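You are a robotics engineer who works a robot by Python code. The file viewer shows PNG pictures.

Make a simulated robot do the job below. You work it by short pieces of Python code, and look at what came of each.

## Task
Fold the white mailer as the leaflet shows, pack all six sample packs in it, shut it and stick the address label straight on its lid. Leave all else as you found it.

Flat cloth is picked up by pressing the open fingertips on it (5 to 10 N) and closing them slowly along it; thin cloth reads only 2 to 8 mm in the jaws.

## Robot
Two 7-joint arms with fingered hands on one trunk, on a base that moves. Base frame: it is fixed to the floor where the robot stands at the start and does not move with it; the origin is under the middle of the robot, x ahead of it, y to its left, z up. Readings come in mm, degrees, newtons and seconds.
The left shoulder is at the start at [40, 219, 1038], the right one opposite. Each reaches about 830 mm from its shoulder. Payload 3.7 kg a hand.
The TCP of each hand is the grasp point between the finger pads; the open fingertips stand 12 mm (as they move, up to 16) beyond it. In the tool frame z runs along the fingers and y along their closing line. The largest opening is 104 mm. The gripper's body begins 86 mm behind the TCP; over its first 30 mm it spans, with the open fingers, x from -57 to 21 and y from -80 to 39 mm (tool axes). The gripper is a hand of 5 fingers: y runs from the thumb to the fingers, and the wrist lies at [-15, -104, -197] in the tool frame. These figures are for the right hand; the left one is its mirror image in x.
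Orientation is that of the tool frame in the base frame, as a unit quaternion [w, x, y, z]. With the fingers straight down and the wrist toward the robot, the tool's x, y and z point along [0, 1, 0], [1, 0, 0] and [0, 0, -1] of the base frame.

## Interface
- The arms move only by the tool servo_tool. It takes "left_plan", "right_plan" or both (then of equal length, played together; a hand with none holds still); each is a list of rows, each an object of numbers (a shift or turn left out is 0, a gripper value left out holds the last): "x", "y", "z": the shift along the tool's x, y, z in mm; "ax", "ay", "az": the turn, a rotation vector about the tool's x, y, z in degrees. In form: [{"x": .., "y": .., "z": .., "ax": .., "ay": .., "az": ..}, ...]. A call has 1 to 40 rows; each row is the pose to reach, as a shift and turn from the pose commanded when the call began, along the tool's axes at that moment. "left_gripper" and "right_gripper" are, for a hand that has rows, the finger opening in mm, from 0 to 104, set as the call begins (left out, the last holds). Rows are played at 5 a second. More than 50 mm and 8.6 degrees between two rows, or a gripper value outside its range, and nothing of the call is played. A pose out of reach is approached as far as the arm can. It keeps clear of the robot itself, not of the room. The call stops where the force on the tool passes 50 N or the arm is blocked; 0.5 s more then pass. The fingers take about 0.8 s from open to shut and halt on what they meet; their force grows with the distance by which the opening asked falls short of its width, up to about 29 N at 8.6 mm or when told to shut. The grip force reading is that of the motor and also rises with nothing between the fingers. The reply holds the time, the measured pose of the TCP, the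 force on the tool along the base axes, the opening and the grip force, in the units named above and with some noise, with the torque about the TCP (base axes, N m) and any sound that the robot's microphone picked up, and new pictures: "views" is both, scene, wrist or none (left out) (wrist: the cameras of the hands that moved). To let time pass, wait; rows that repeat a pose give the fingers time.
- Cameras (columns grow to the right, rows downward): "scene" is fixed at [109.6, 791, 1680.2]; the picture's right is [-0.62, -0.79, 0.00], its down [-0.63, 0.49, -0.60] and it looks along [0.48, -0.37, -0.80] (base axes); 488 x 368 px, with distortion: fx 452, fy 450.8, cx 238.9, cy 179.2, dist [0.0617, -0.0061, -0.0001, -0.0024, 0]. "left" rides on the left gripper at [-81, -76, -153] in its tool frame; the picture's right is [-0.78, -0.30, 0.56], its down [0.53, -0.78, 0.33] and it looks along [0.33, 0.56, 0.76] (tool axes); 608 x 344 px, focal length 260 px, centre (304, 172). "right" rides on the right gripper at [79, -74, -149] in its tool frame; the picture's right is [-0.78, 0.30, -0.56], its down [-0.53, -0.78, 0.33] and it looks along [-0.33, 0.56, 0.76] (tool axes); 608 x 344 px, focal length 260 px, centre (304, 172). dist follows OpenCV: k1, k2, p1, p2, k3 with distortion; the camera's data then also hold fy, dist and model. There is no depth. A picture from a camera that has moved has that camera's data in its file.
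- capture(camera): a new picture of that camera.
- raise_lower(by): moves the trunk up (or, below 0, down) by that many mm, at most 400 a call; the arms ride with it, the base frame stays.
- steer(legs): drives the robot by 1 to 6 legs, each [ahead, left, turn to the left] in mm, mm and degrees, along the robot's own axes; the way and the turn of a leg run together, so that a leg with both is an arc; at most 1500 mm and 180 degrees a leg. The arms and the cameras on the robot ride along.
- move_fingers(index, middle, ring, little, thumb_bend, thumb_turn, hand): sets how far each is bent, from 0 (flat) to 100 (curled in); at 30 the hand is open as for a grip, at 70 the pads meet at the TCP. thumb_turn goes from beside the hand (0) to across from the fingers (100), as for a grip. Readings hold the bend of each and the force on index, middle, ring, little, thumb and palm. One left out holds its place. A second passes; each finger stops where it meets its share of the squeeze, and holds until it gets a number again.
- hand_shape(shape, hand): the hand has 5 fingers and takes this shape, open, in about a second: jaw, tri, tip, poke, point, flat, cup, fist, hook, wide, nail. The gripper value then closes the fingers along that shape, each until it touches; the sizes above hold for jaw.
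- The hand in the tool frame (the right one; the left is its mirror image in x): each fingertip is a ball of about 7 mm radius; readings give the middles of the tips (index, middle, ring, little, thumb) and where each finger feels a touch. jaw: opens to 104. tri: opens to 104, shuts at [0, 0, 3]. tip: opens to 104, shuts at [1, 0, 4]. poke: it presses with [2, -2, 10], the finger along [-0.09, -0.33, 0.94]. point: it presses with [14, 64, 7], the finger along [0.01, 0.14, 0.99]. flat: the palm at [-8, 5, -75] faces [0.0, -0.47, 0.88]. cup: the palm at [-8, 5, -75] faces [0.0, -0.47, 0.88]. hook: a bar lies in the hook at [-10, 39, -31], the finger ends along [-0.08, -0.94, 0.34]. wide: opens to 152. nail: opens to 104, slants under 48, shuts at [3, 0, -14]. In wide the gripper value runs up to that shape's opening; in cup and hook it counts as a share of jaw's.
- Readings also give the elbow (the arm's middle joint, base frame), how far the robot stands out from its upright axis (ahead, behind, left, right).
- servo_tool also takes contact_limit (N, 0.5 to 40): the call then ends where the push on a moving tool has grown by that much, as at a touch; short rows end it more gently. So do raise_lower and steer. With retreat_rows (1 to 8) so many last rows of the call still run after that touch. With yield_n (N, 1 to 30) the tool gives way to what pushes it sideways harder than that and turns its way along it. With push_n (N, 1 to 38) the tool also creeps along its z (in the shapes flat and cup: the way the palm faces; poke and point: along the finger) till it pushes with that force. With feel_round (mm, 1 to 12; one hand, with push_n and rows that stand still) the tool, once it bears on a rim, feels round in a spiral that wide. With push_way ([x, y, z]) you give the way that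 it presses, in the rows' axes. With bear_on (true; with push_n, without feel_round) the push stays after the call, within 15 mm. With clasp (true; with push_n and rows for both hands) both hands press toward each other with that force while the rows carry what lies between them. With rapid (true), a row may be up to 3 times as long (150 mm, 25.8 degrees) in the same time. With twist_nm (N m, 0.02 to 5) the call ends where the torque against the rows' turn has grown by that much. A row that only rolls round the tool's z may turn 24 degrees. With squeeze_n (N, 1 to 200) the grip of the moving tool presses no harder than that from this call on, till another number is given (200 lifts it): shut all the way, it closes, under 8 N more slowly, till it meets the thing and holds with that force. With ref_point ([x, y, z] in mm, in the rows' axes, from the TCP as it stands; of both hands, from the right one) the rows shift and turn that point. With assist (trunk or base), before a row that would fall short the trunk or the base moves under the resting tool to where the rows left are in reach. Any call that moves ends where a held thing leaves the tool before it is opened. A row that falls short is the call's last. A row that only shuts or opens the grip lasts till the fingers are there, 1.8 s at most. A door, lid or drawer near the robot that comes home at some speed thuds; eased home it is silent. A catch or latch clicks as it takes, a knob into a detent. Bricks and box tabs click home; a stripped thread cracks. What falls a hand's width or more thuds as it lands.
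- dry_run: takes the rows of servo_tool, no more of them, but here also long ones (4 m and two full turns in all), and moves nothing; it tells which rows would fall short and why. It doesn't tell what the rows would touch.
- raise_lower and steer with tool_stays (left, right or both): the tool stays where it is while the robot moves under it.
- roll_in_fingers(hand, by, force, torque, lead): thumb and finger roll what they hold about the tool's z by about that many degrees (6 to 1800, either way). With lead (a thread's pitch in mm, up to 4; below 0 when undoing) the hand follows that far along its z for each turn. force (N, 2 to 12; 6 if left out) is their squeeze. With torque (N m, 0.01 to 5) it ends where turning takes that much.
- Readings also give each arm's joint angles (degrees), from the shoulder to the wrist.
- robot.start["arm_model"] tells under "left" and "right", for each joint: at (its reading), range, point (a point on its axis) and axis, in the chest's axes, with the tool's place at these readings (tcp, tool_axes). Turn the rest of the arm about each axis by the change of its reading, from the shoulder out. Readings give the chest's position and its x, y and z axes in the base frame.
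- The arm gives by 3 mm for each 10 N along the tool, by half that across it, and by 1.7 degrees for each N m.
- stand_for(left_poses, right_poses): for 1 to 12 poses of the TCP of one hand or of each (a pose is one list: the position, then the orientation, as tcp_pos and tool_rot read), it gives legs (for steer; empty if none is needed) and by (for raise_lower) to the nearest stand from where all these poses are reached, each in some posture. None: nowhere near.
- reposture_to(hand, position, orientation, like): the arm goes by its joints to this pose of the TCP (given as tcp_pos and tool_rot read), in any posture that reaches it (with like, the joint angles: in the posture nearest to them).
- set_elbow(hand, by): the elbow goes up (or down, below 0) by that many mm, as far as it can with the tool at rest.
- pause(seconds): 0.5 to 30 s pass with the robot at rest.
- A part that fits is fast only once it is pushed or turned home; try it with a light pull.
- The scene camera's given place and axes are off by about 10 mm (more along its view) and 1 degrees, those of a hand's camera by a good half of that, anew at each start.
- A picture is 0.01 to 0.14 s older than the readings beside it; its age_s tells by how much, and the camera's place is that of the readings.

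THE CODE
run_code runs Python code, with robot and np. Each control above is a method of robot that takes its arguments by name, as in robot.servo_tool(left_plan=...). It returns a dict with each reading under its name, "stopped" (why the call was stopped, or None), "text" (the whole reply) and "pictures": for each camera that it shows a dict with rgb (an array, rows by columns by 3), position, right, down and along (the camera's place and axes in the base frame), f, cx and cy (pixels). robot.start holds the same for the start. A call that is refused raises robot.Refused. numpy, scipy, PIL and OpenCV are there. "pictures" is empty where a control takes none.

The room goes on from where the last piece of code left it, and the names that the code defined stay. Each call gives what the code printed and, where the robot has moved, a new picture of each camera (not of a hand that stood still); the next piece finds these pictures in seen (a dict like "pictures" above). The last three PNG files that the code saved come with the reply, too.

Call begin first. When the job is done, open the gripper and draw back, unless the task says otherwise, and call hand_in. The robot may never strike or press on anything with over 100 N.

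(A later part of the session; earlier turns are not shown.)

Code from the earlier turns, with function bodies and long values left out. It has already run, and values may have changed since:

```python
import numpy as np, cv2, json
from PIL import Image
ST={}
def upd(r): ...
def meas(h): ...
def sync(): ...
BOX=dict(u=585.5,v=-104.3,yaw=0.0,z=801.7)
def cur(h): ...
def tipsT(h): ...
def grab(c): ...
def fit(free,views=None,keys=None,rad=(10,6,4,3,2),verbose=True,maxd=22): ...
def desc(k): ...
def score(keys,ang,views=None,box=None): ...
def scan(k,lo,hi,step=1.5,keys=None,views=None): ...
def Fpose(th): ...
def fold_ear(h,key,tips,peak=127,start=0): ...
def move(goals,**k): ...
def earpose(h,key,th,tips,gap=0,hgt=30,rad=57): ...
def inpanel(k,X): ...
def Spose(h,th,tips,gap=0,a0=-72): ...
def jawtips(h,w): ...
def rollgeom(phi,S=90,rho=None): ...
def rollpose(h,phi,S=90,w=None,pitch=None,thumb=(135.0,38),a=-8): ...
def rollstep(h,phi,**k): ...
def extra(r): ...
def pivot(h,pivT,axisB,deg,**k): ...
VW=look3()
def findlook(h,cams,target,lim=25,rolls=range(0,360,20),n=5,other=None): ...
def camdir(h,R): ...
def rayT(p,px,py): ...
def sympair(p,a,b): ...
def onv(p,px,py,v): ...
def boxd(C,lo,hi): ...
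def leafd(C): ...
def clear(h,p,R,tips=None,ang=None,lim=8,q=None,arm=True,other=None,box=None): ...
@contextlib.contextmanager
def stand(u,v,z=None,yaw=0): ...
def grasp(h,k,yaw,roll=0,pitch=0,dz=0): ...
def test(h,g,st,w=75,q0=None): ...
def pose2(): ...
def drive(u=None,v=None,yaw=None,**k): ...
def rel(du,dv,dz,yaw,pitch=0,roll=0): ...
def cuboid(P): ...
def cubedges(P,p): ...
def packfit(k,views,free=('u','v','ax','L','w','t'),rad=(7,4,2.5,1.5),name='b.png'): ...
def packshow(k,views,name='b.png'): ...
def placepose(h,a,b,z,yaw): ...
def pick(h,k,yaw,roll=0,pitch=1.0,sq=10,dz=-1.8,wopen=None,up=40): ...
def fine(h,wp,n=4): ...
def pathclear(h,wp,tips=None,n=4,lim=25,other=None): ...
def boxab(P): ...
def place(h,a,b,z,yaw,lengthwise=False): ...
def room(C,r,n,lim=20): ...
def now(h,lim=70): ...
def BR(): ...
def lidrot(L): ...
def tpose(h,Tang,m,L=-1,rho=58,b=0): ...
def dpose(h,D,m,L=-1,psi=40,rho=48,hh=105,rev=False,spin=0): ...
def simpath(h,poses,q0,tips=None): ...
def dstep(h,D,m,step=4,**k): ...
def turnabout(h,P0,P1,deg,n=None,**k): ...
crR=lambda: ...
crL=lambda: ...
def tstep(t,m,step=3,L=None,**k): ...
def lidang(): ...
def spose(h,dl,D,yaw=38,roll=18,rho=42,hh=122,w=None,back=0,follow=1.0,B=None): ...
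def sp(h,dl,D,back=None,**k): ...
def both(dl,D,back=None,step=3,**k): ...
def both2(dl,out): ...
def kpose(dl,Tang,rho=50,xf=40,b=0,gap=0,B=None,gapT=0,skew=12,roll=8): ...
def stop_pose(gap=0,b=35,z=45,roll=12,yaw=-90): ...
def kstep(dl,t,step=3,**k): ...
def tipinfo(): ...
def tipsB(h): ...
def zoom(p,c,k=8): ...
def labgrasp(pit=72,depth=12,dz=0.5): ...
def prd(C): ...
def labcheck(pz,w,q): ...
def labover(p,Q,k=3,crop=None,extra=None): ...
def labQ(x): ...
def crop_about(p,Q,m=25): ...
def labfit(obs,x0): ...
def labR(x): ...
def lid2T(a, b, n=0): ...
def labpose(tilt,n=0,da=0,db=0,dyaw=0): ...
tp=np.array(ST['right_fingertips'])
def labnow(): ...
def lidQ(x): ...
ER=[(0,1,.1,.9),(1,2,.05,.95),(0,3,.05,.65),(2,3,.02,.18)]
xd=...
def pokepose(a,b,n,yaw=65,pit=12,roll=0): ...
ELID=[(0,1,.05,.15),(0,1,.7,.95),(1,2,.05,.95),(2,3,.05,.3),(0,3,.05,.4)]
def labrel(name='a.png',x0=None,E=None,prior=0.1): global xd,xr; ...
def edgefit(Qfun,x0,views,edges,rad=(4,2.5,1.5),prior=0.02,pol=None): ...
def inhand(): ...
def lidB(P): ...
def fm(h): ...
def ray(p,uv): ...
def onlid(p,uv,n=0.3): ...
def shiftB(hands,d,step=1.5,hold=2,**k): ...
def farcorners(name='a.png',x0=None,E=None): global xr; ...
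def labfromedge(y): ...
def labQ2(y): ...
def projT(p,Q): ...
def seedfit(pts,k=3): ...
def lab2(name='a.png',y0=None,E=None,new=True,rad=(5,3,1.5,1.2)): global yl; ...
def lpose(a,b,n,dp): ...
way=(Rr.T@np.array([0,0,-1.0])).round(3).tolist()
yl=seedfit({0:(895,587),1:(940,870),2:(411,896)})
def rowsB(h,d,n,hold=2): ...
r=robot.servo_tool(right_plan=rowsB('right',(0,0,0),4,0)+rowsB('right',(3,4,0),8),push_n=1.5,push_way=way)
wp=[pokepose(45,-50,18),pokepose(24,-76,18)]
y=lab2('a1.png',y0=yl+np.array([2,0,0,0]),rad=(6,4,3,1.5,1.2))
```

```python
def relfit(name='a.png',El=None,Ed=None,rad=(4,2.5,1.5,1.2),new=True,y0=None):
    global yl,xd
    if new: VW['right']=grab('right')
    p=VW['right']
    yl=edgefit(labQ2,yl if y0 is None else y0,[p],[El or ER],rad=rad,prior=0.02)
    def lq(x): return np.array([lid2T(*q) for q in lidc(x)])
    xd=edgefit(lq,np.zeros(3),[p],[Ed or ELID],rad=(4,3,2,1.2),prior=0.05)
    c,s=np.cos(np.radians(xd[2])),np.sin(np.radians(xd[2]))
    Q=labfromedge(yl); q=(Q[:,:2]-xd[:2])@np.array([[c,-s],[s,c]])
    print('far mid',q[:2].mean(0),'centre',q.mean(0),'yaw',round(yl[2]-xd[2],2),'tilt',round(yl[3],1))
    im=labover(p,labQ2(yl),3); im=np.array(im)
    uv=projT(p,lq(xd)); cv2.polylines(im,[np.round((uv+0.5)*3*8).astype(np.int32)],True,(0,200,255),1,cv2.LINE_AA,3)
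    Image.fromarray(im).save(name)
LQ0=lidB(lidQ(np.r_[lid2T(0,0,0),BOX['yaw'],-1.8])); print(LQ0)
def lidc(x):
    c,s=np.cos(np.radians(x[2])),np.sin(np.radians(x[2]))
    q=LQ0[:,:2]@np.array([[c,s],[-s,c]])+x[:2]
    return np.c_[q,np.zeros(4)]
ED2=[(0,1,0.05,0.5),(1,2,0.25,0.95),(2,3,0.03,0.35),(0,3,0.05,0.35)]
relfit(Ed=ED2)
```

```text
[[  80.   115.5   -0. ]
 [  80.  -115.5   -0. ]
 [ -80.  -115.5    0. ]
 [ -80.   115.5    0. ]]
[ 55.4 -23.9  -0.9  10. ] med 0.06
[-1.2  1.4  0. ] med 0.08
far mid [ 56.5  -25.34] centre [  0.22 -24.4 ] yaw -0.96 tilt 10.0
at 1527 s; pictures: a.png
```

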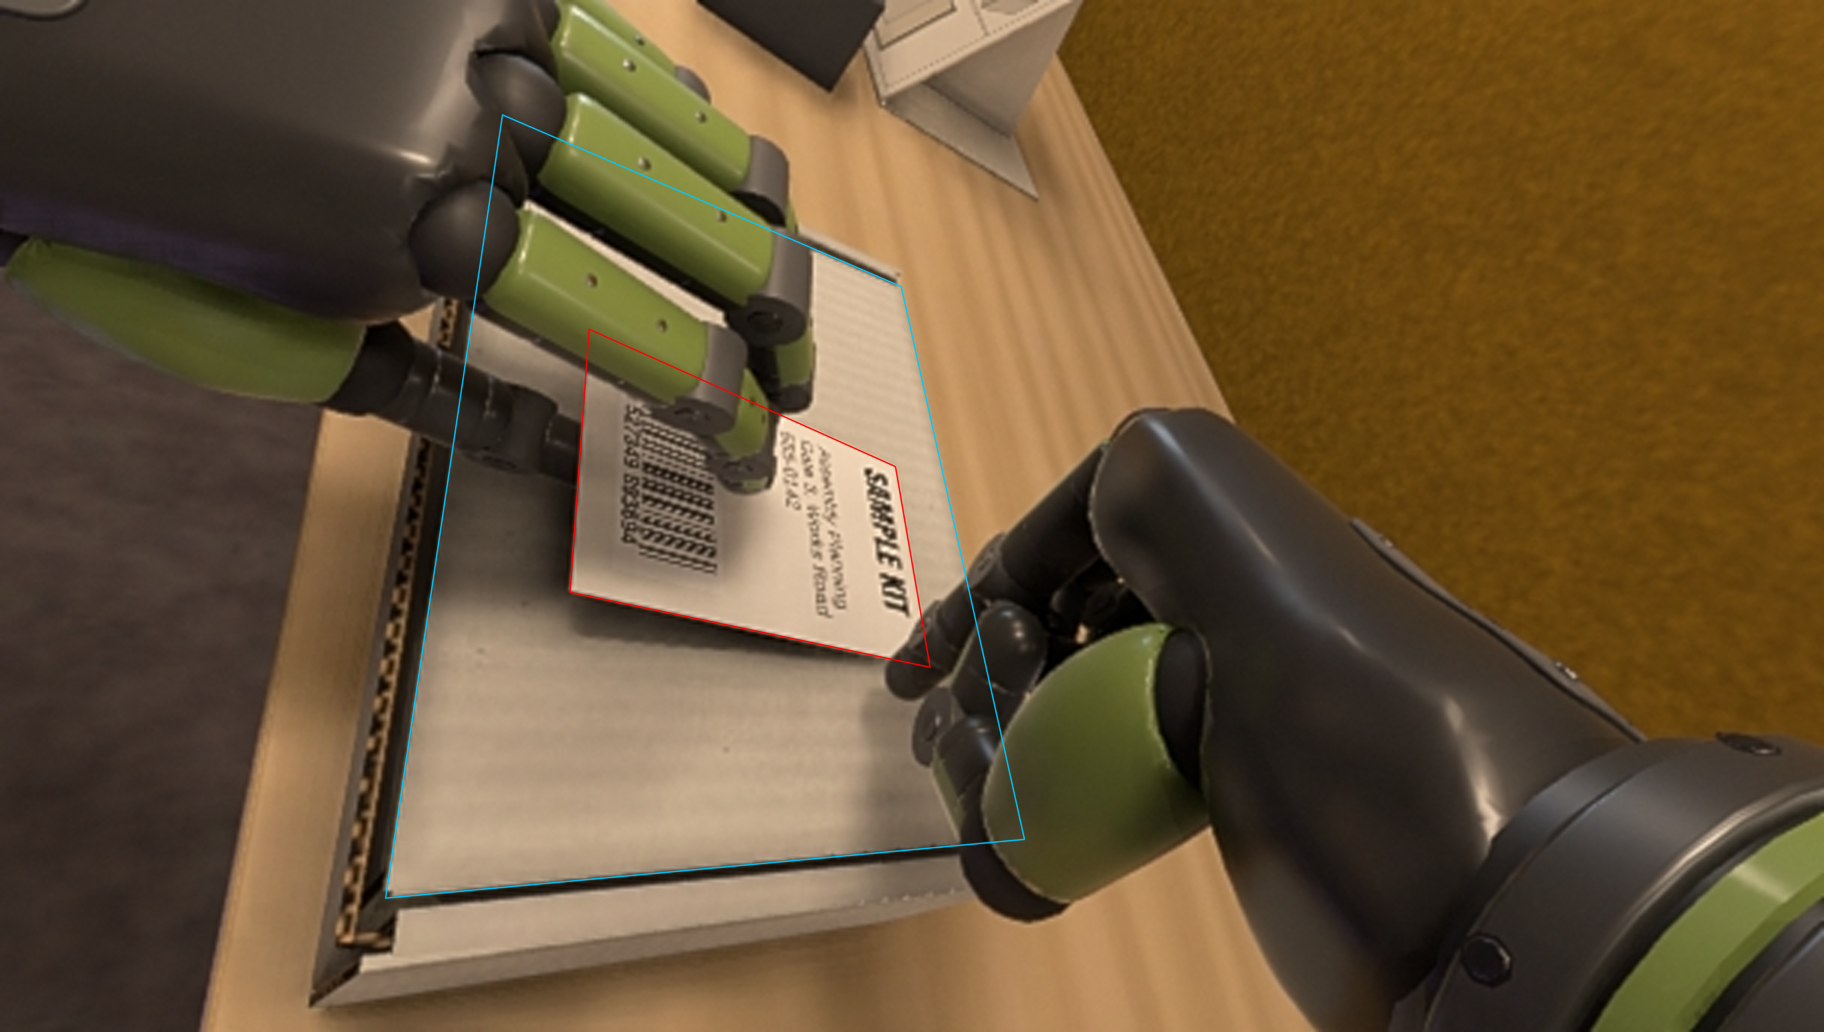

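```python
shiftB(['left'],(0.5,4.3,0),step=0.8,hold=2)
wp=[pokepose(20,-74,8),pokepose(20,-73,1.8)]
print(pathclear('right',wp,tips=tp,lim=14,other=cur('left')))
move({'right':wp},step=3,hold=2,quiet=True)
print(fm('right'),lidB(tipsT('right'))[0])
ER2=[(0,1,0.05,0.45),(1,2,0.4,0.95),(0,3,0.05,0.4),(2,3,0.02,0.6)]
relfit('a0.png',El=ER2,Ed=ED2,y0=yl+np.array([0,0,-2,0]),rad=(6,4,2.5,1.5,1.2))
move({'right':pokepose(20,-65,1.8)},step=1,hold=2,quiet=True)
print(fm('right'),lidB(tipsT('right'))[0])
relfit('a1.png',El=ER2,Ed=ED2,rad=(6,4,2.5,1.5,1.2))
```

```text
right [ 72.  23. -76.  86.  76. -47.  -4.] elbow [ 397.74 -637.86 1042.45] {'L': (2.3, 'index3')}
{'L': (2.3, 'index3')}
(array([0.23, 0.02, 0.17]), [0.0, 0.1, 0.0, 0.1, 0.0, 0.0]) [ 20.96 -72.85   9.66]
[ 56.6 -24.2  -3.    9.7] med 0.06
[-0.6  0.9 -0. ] med 0.07
far mid [ 57.26 -25.07] centre [  1.01 -22.14] yaw -2.99 tilt 9.7
(array([0.21, 0.02, 0.19]), [0.1, 0.0, 0.1, 0.1, 0.0, 0.0]) [ 21.29 -62.3   10.15]
[ 57.5 -19.1  -1.7   9.9] med 0.19
[-0.6  1.5  0.3] med 0.11
far mid [ 58.01 -20.86] centre [  1.75 -18.94] yaw -1.96 tilt 9.9
at 1534 s; pictures: scene, right, left, a0.png, a1.png
```

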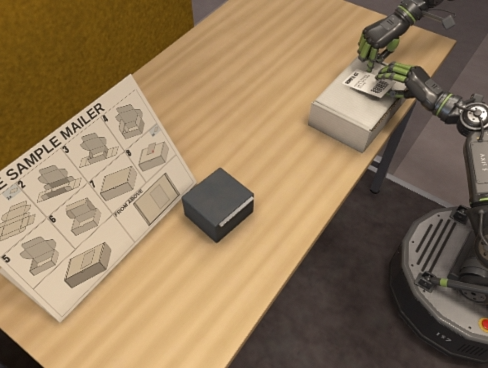

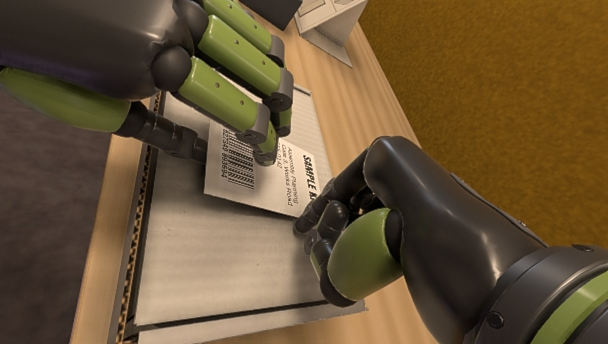

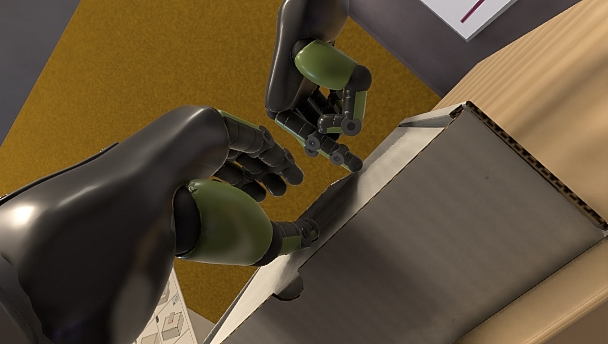

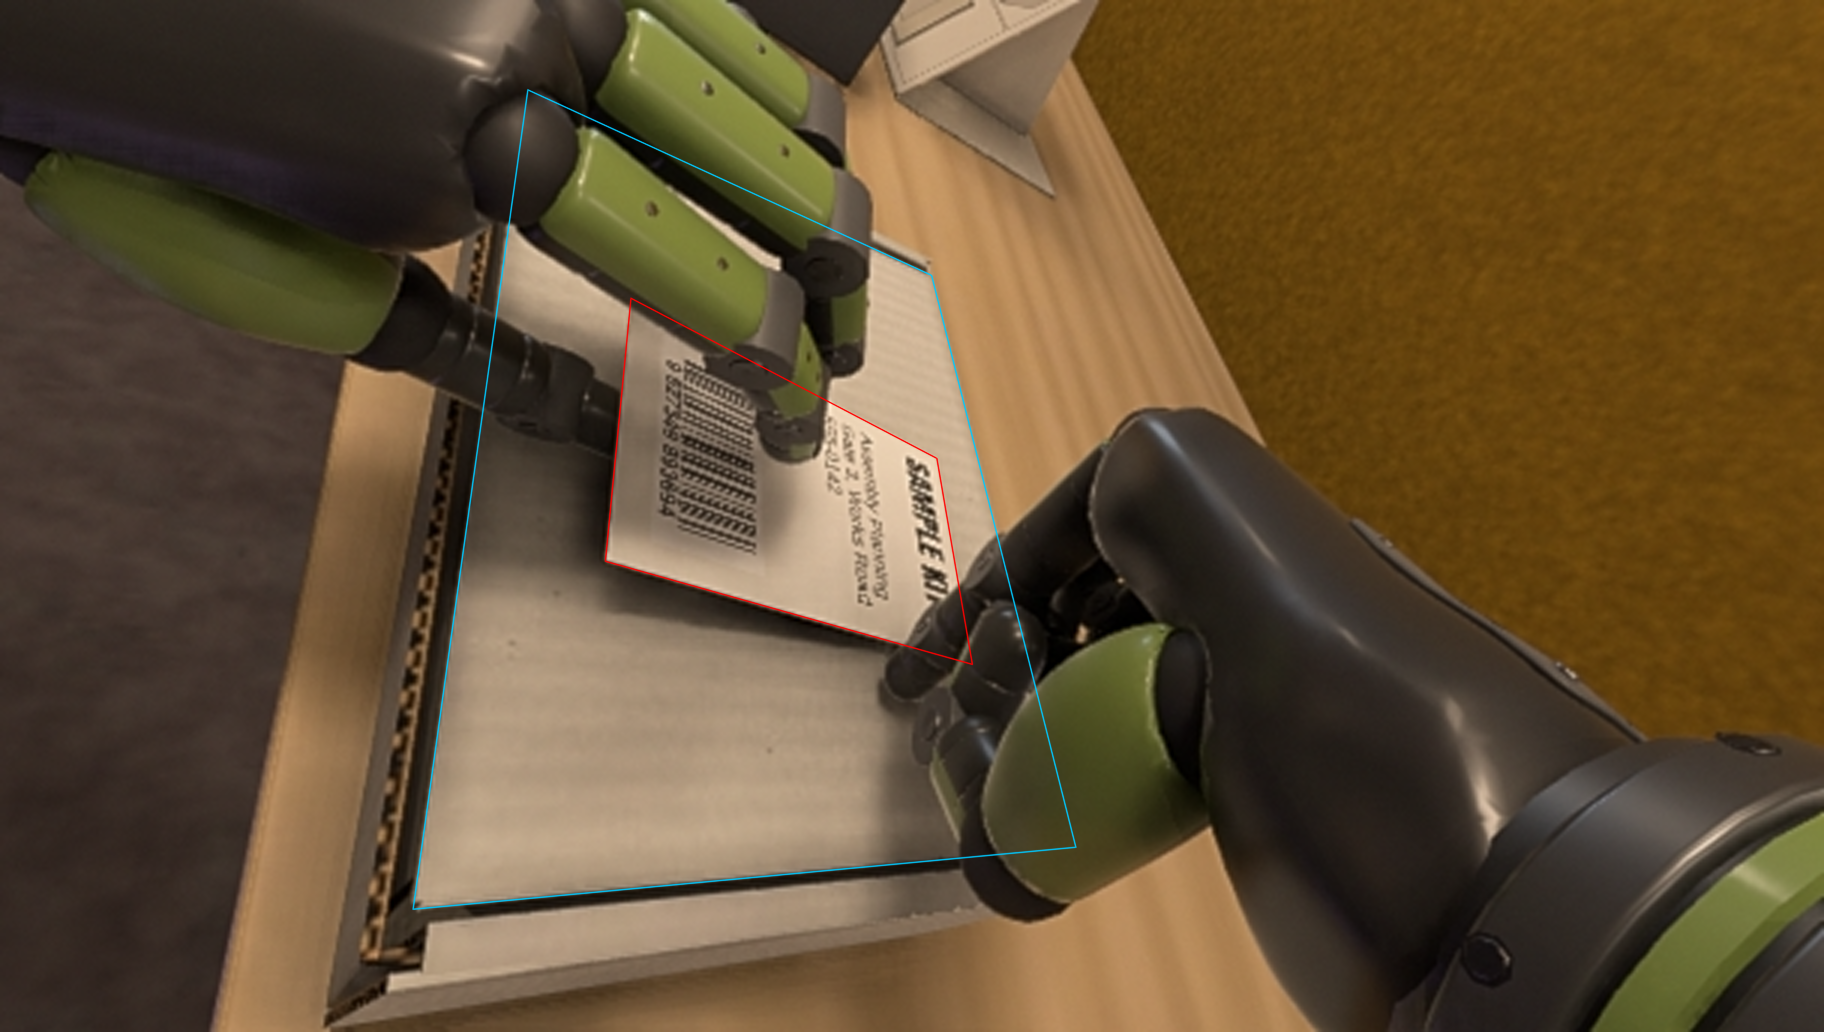

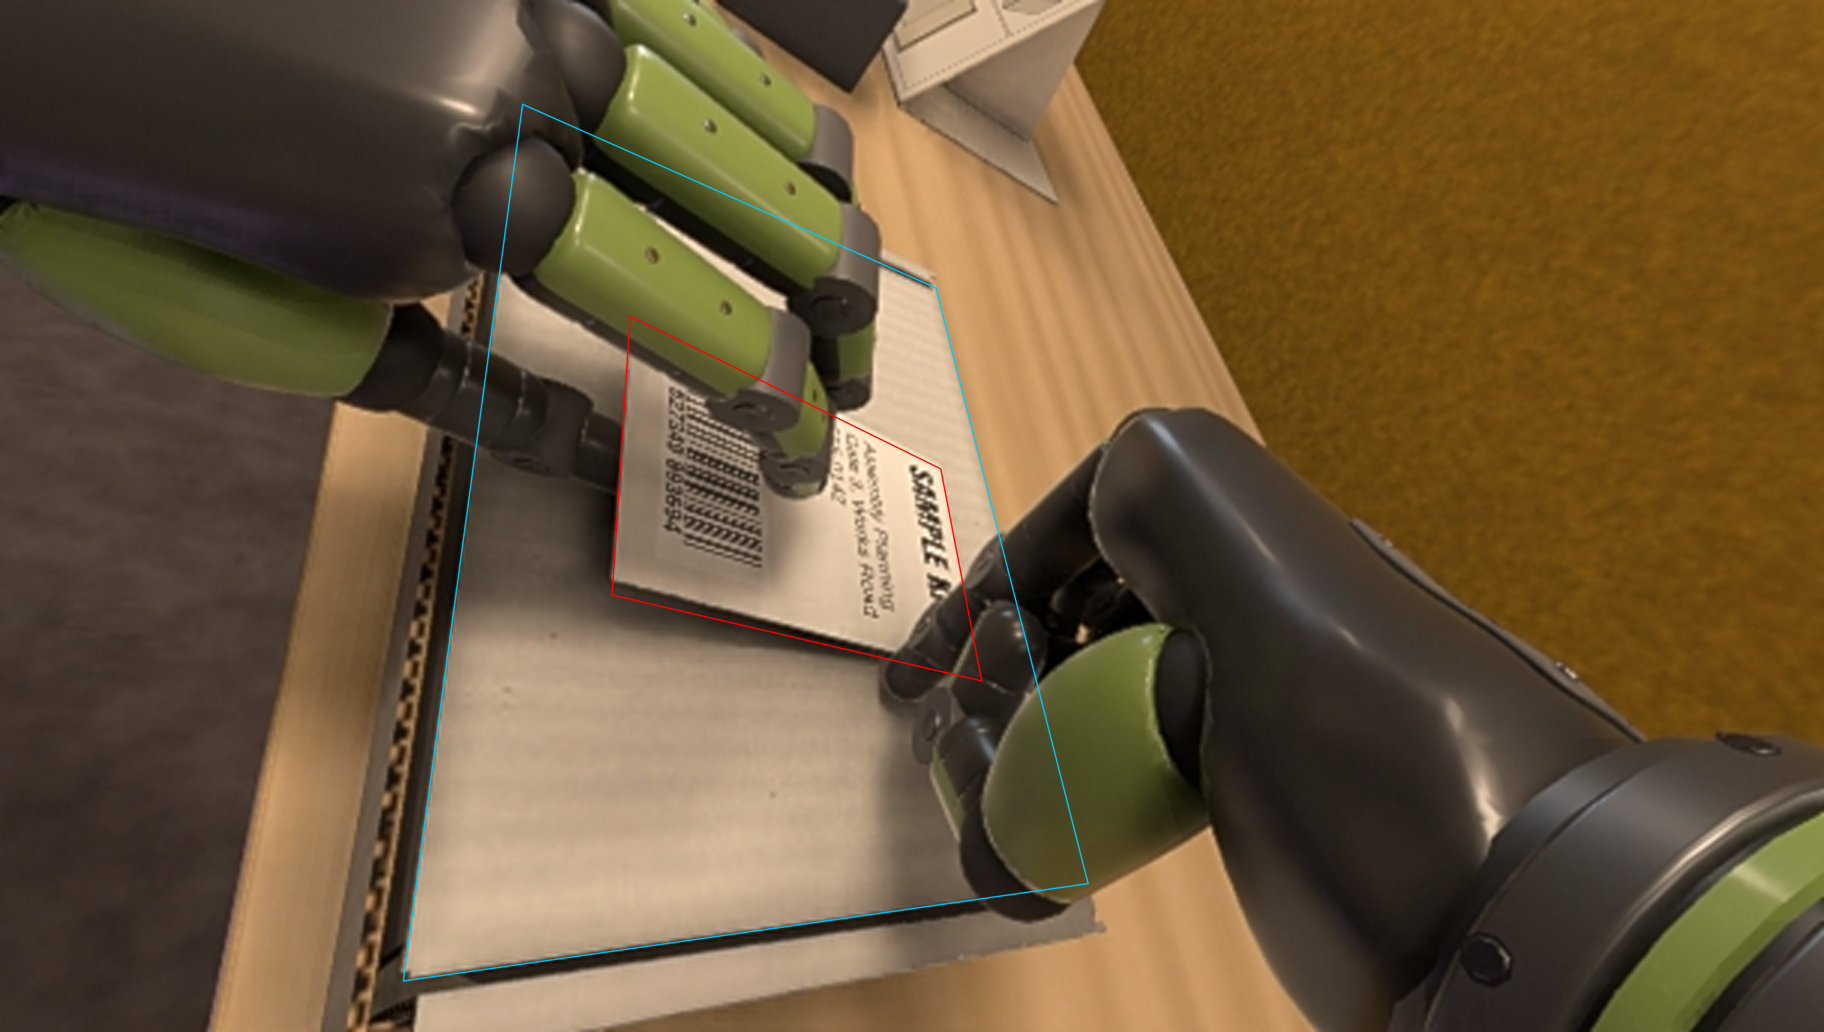

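```python
move({'right':[pokepose(20,-72,1.8),pokepose(24,-76,18)]},step=4,hold=2,quiet=True)
relfit('a1.png',El=ER2,Ed=ED2,y0=np.array([57.5,-18.5,-3,9.8]),rad=(6,4,2.5,1.5,1.2))
print(lidB(tipsT('left'))[4])
```

```text
[ 55.9 -17.4  -2.3  10.6] med 0.06
[-2.   1.7  0.3] med 0.1
far mid [ 57.81 -19.43] centre [  1.69 -16.93] yaw -2.55 tilt 10.6
[-51.75 -13.93   9.27]
at 1536 s; pictures: scene, right, a1.png
```

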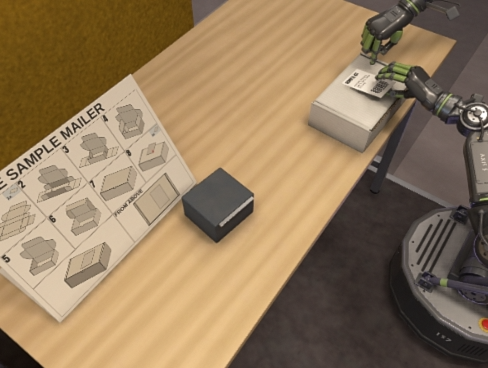

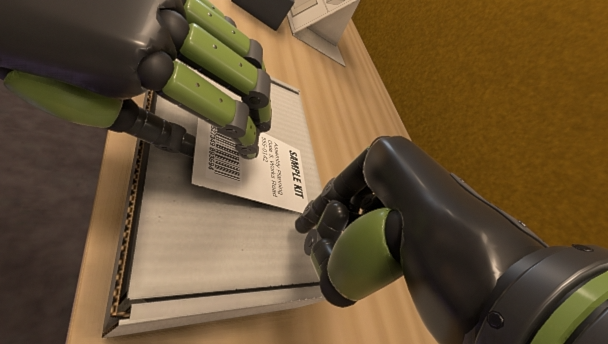

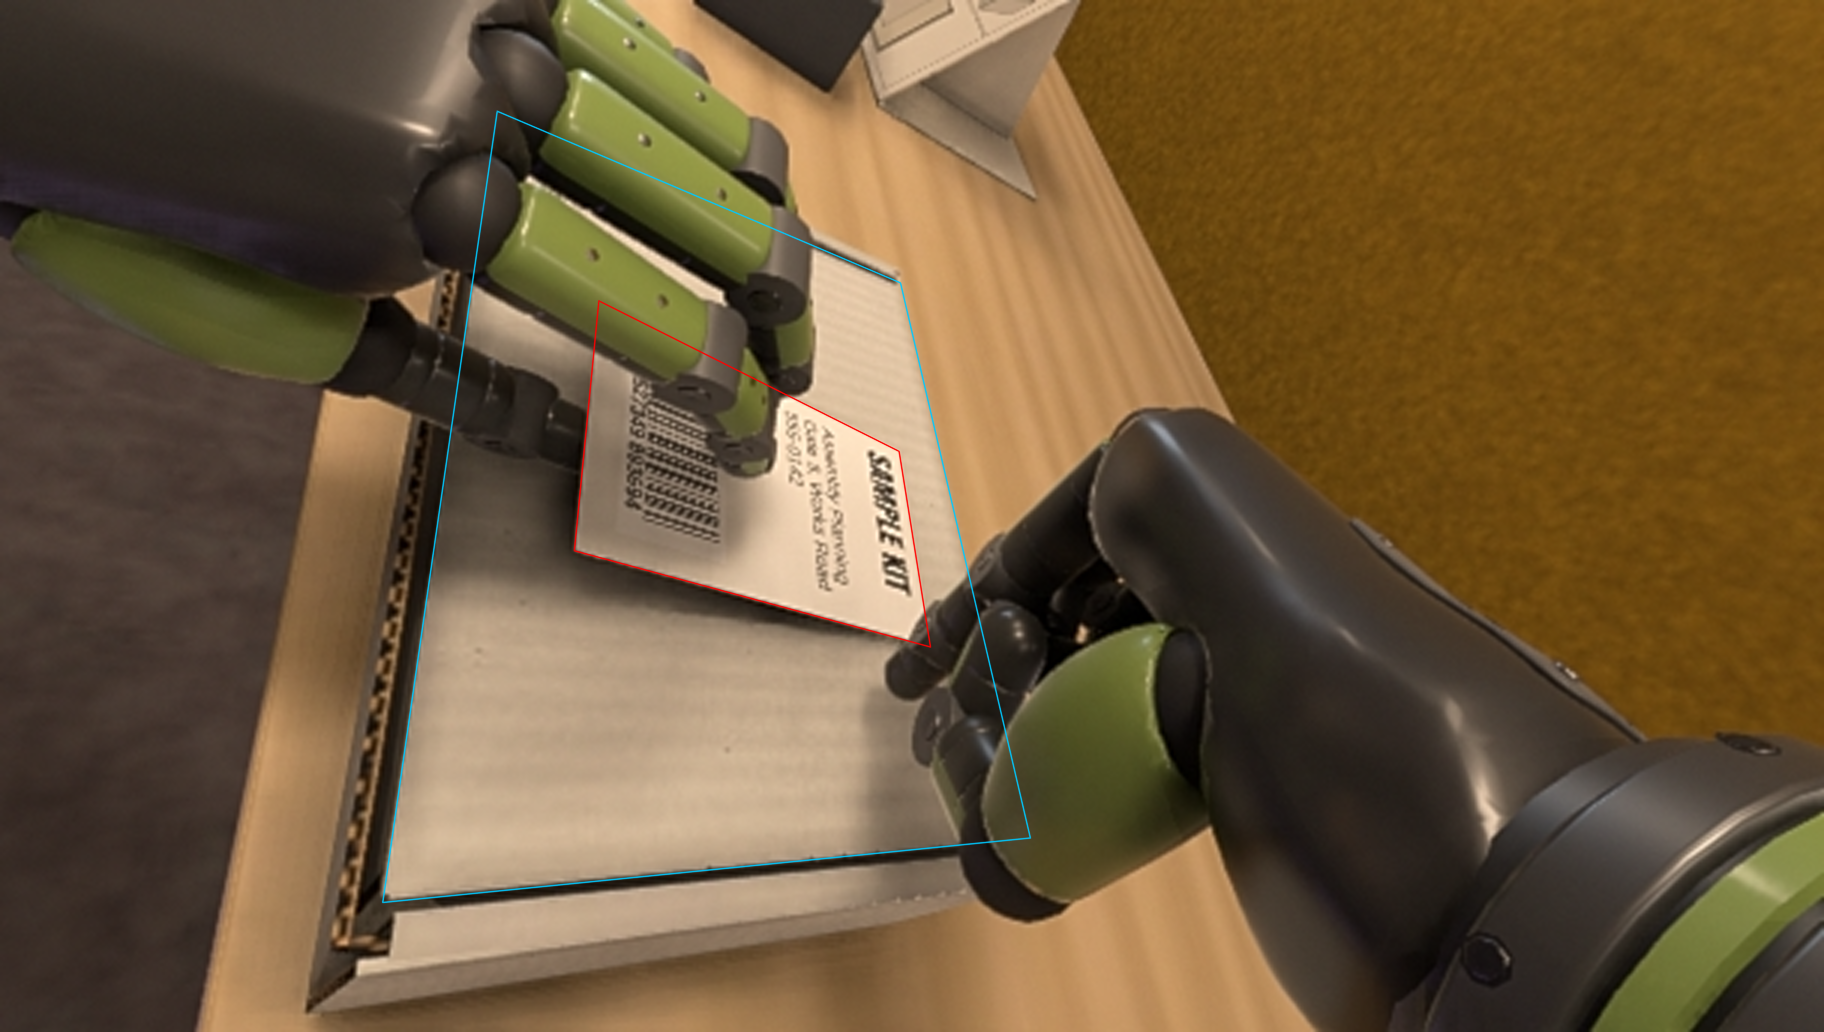

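```python
shiftB(['left'],(0,-4.8,0),step=0.8,hold=2)
relfit('a0.png',El=ER2,Ed=ED2,y0=yl+np.array([0,0,2,0]),rad=(6,4,2.5,1.5,1.2))
print(lidB(tipsT('left'))[4])
shiftB(['left'],(-5,0,0),step=0.8,hold=2)
relfit('a1.png',El=ER2,Ed=ED2,rad=(6,4,2.5,1.5,1.2))
print(lidB(tipsT('left'))[4],fm('left'))
```

```text
[ 56.3 -17.3  -0.5  10.3] med 0.06
[-2.   1.8  0.3] med 0.09
far mid [ 58.18 -19.34] centre [  1.95 -18.56] yaw -0.79 tilt 10.3
[-52.07 -17.66   9.48]
[ 56.1 -17.4  -0.2   9.9] med 0.05
[-1.9  1.7  0.2] med 0.1
far mid [ 58.01 -19.33] centre [  1.7  -18.92] yaw -0.42 tilt 9.9
[-56.5  -19.85   8.02] (array([-0.04,  0.07, -0.09]), [0.0, 0.0, 0.0, 0.0, 0.0, 0.1])
at 1540 s; pictures: scene, left, a0.png, a1.png
```

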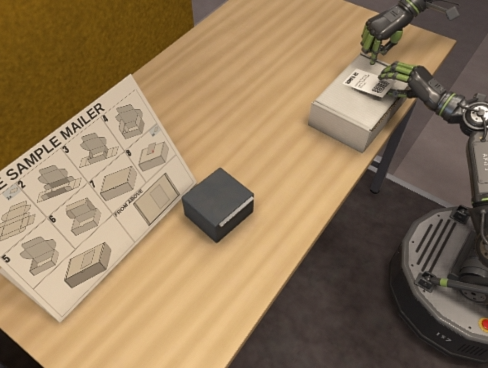

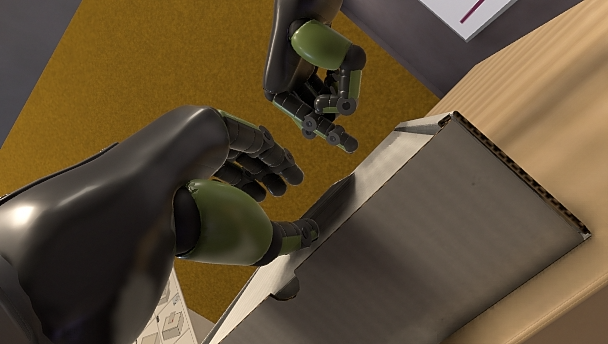

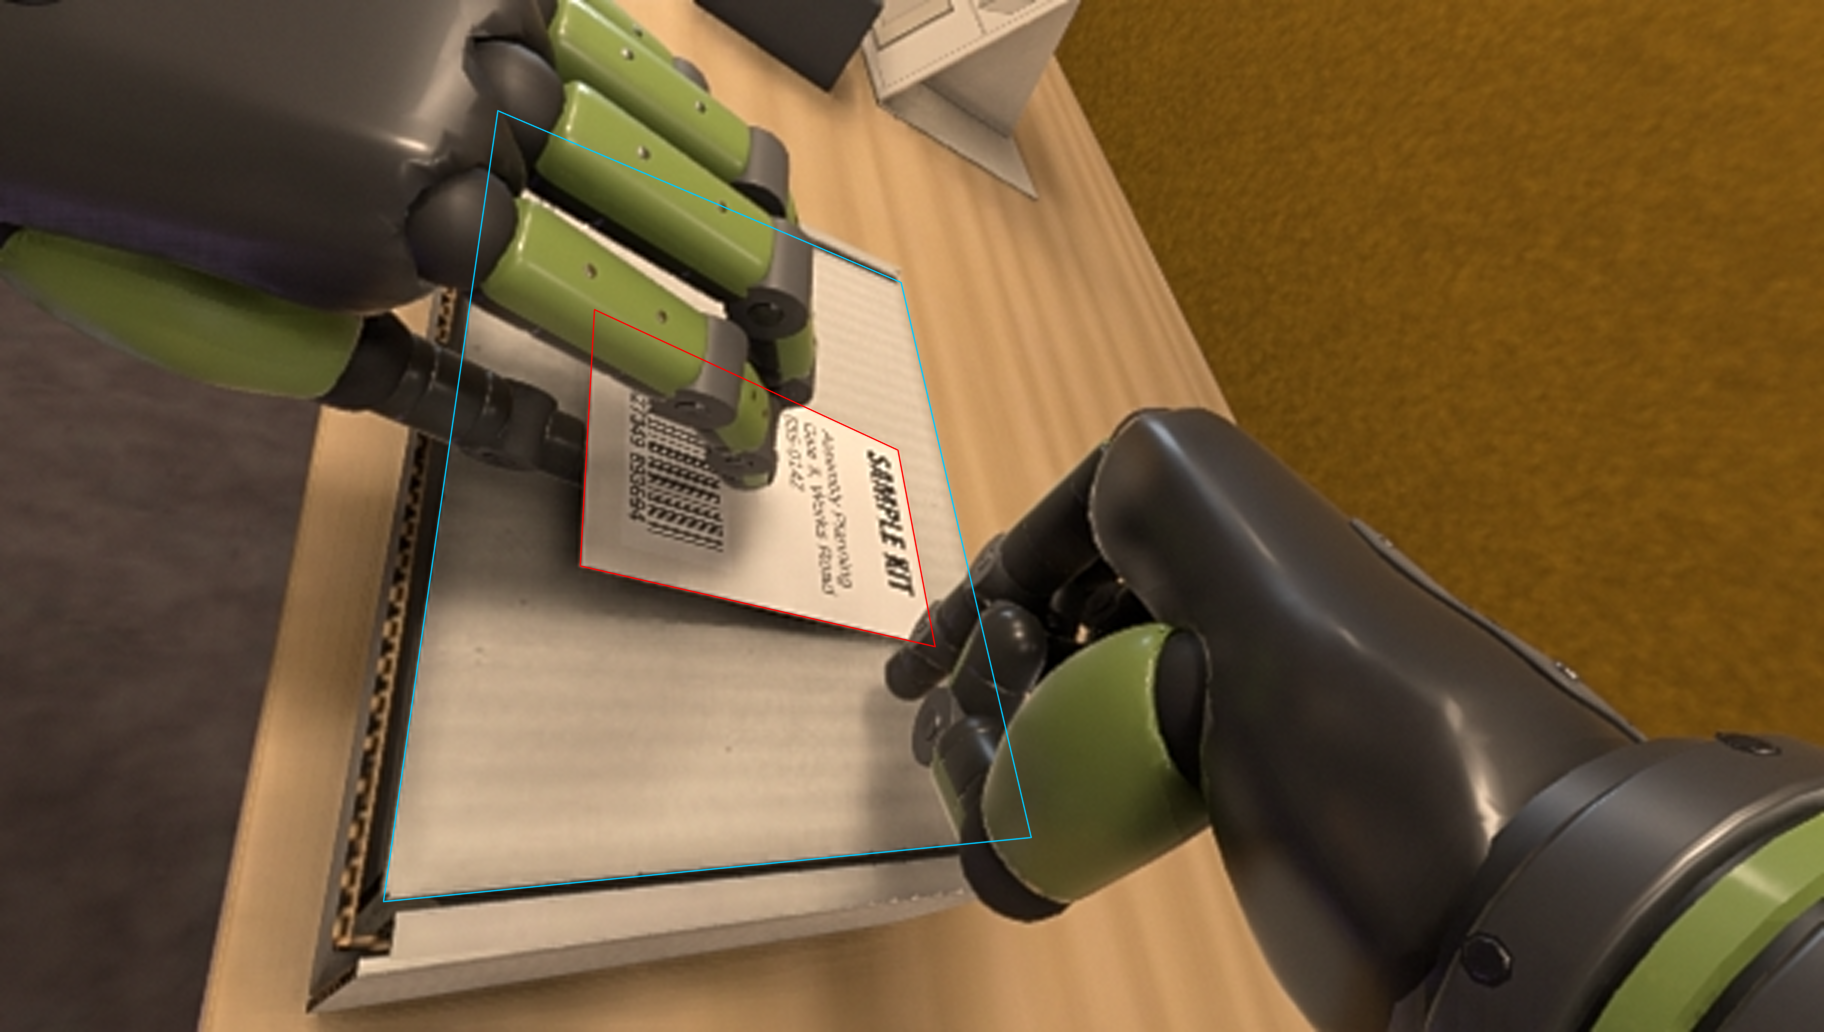

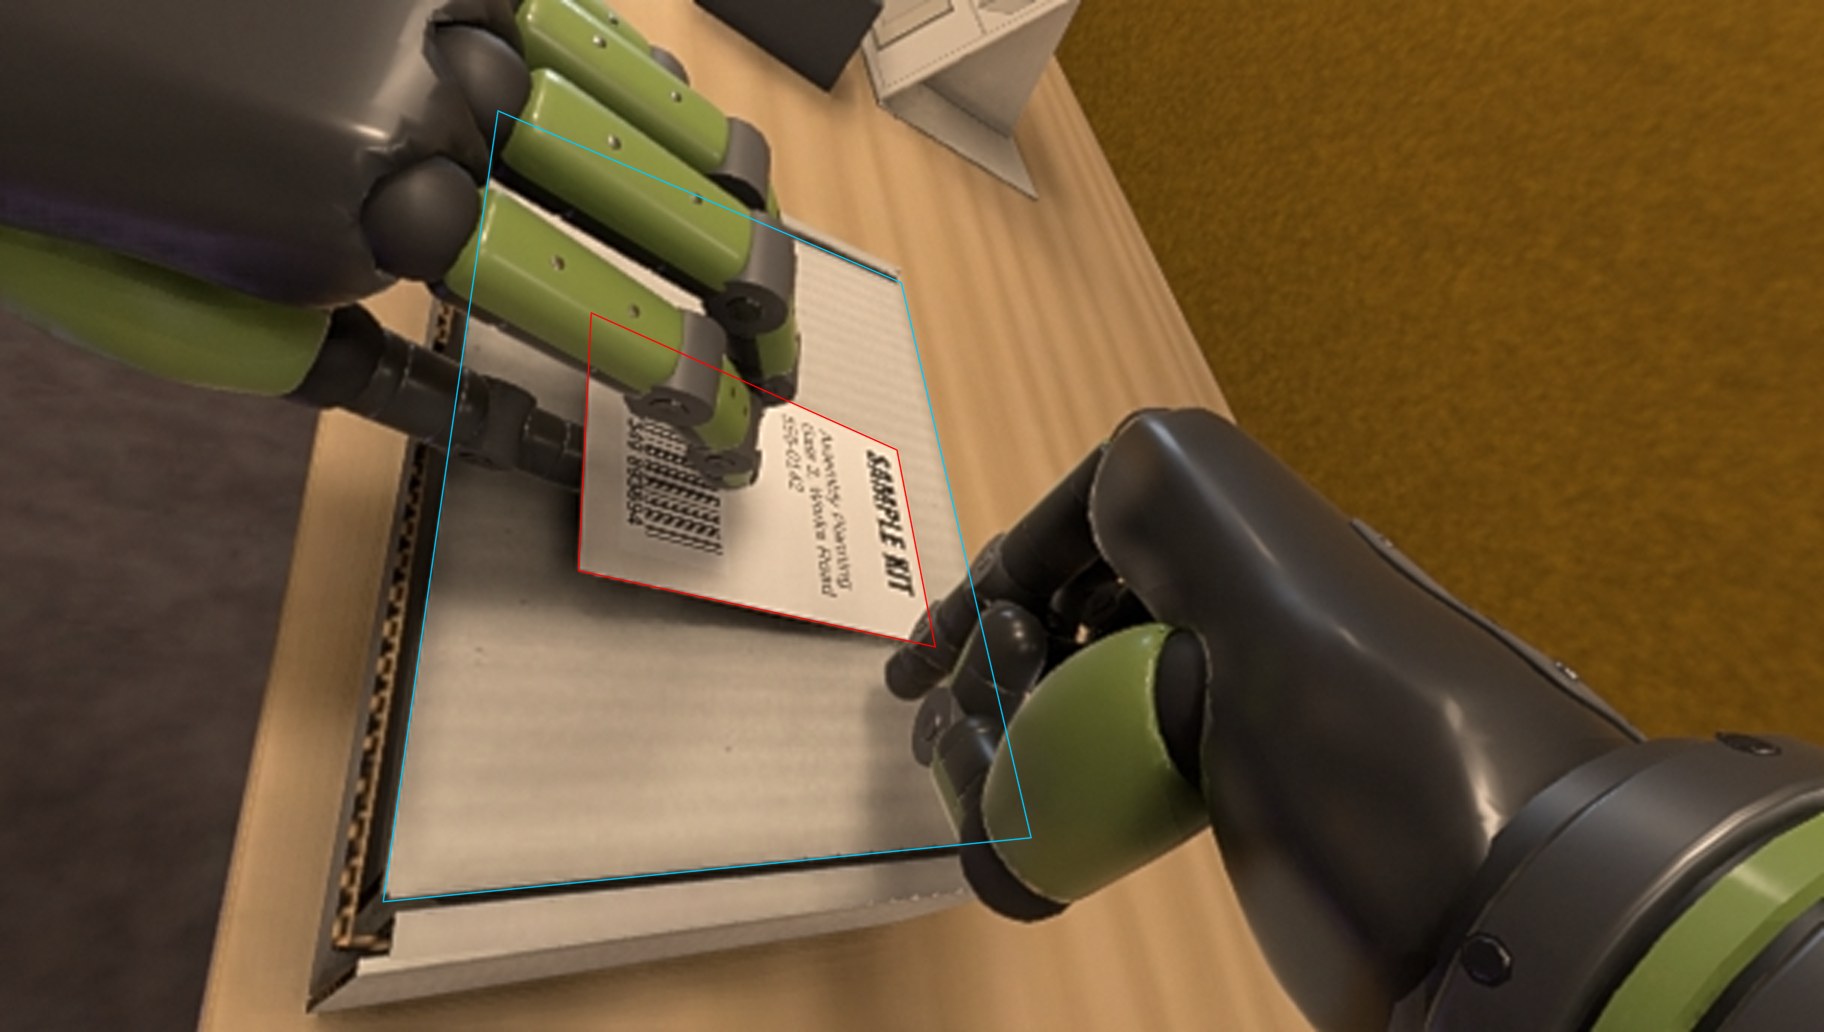

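```python
for i in range(3):
    shiftB(['left'],(-3.5,0,0),step=0.5,hold=2)
    relfit('a%d.png'%i,El=ER2,Ed=ED2,rad=(8,6,4,2.5,1.5,1.2))
    print(lidB(tipsT('left'))[4],fm('left'))
    if yl[3]<3: break
```

```text
[ 55.4 -17.4  -0.3   9.7] med 0.06
[-2.   1.8  0.2] med 0.11
far mid [ 57.31 -19.4 ] centre [  0.98 -18.88] yaw -0.53 tilt 9.7
[-57.73 -18.8    9.66] (array([ 0.  , -0.24, -0.18]), [0.0, 0.1, 0.1, 0.1, 0.1, 0.0])
[ 55.6 -17.5  -0.5   8.4] med 0.06
[-1.9  1.8  0.2] med 0.1
far mid [ 57.41 -19.49] centre [  0.87 -18.76] yaw -0.74 tilt 8.4
[-64.07 -19.7    8.98] (array([-0.08, -0.04,  0.54]), [0.1, 0.0, 0.1, 0.1, 0.5, 0.0])
[ 55.1 -18.6  -8.4   5.2] med 0.43
[-2.   1.8  0.2] med 0.09
far mid [ 57.02 -20.55] centre [  0.75 -12.04] yaw -8.6 tilt 5.2
[-67.57 -17.43   9.74] (array([ 0.02, -0.09,  0.13]), [0.0, 0.0, 0.0, 0.0, 0.0, 0.1])
at 1548 s; pictures: scene, left, a0.png, a1.png, a2.png
```

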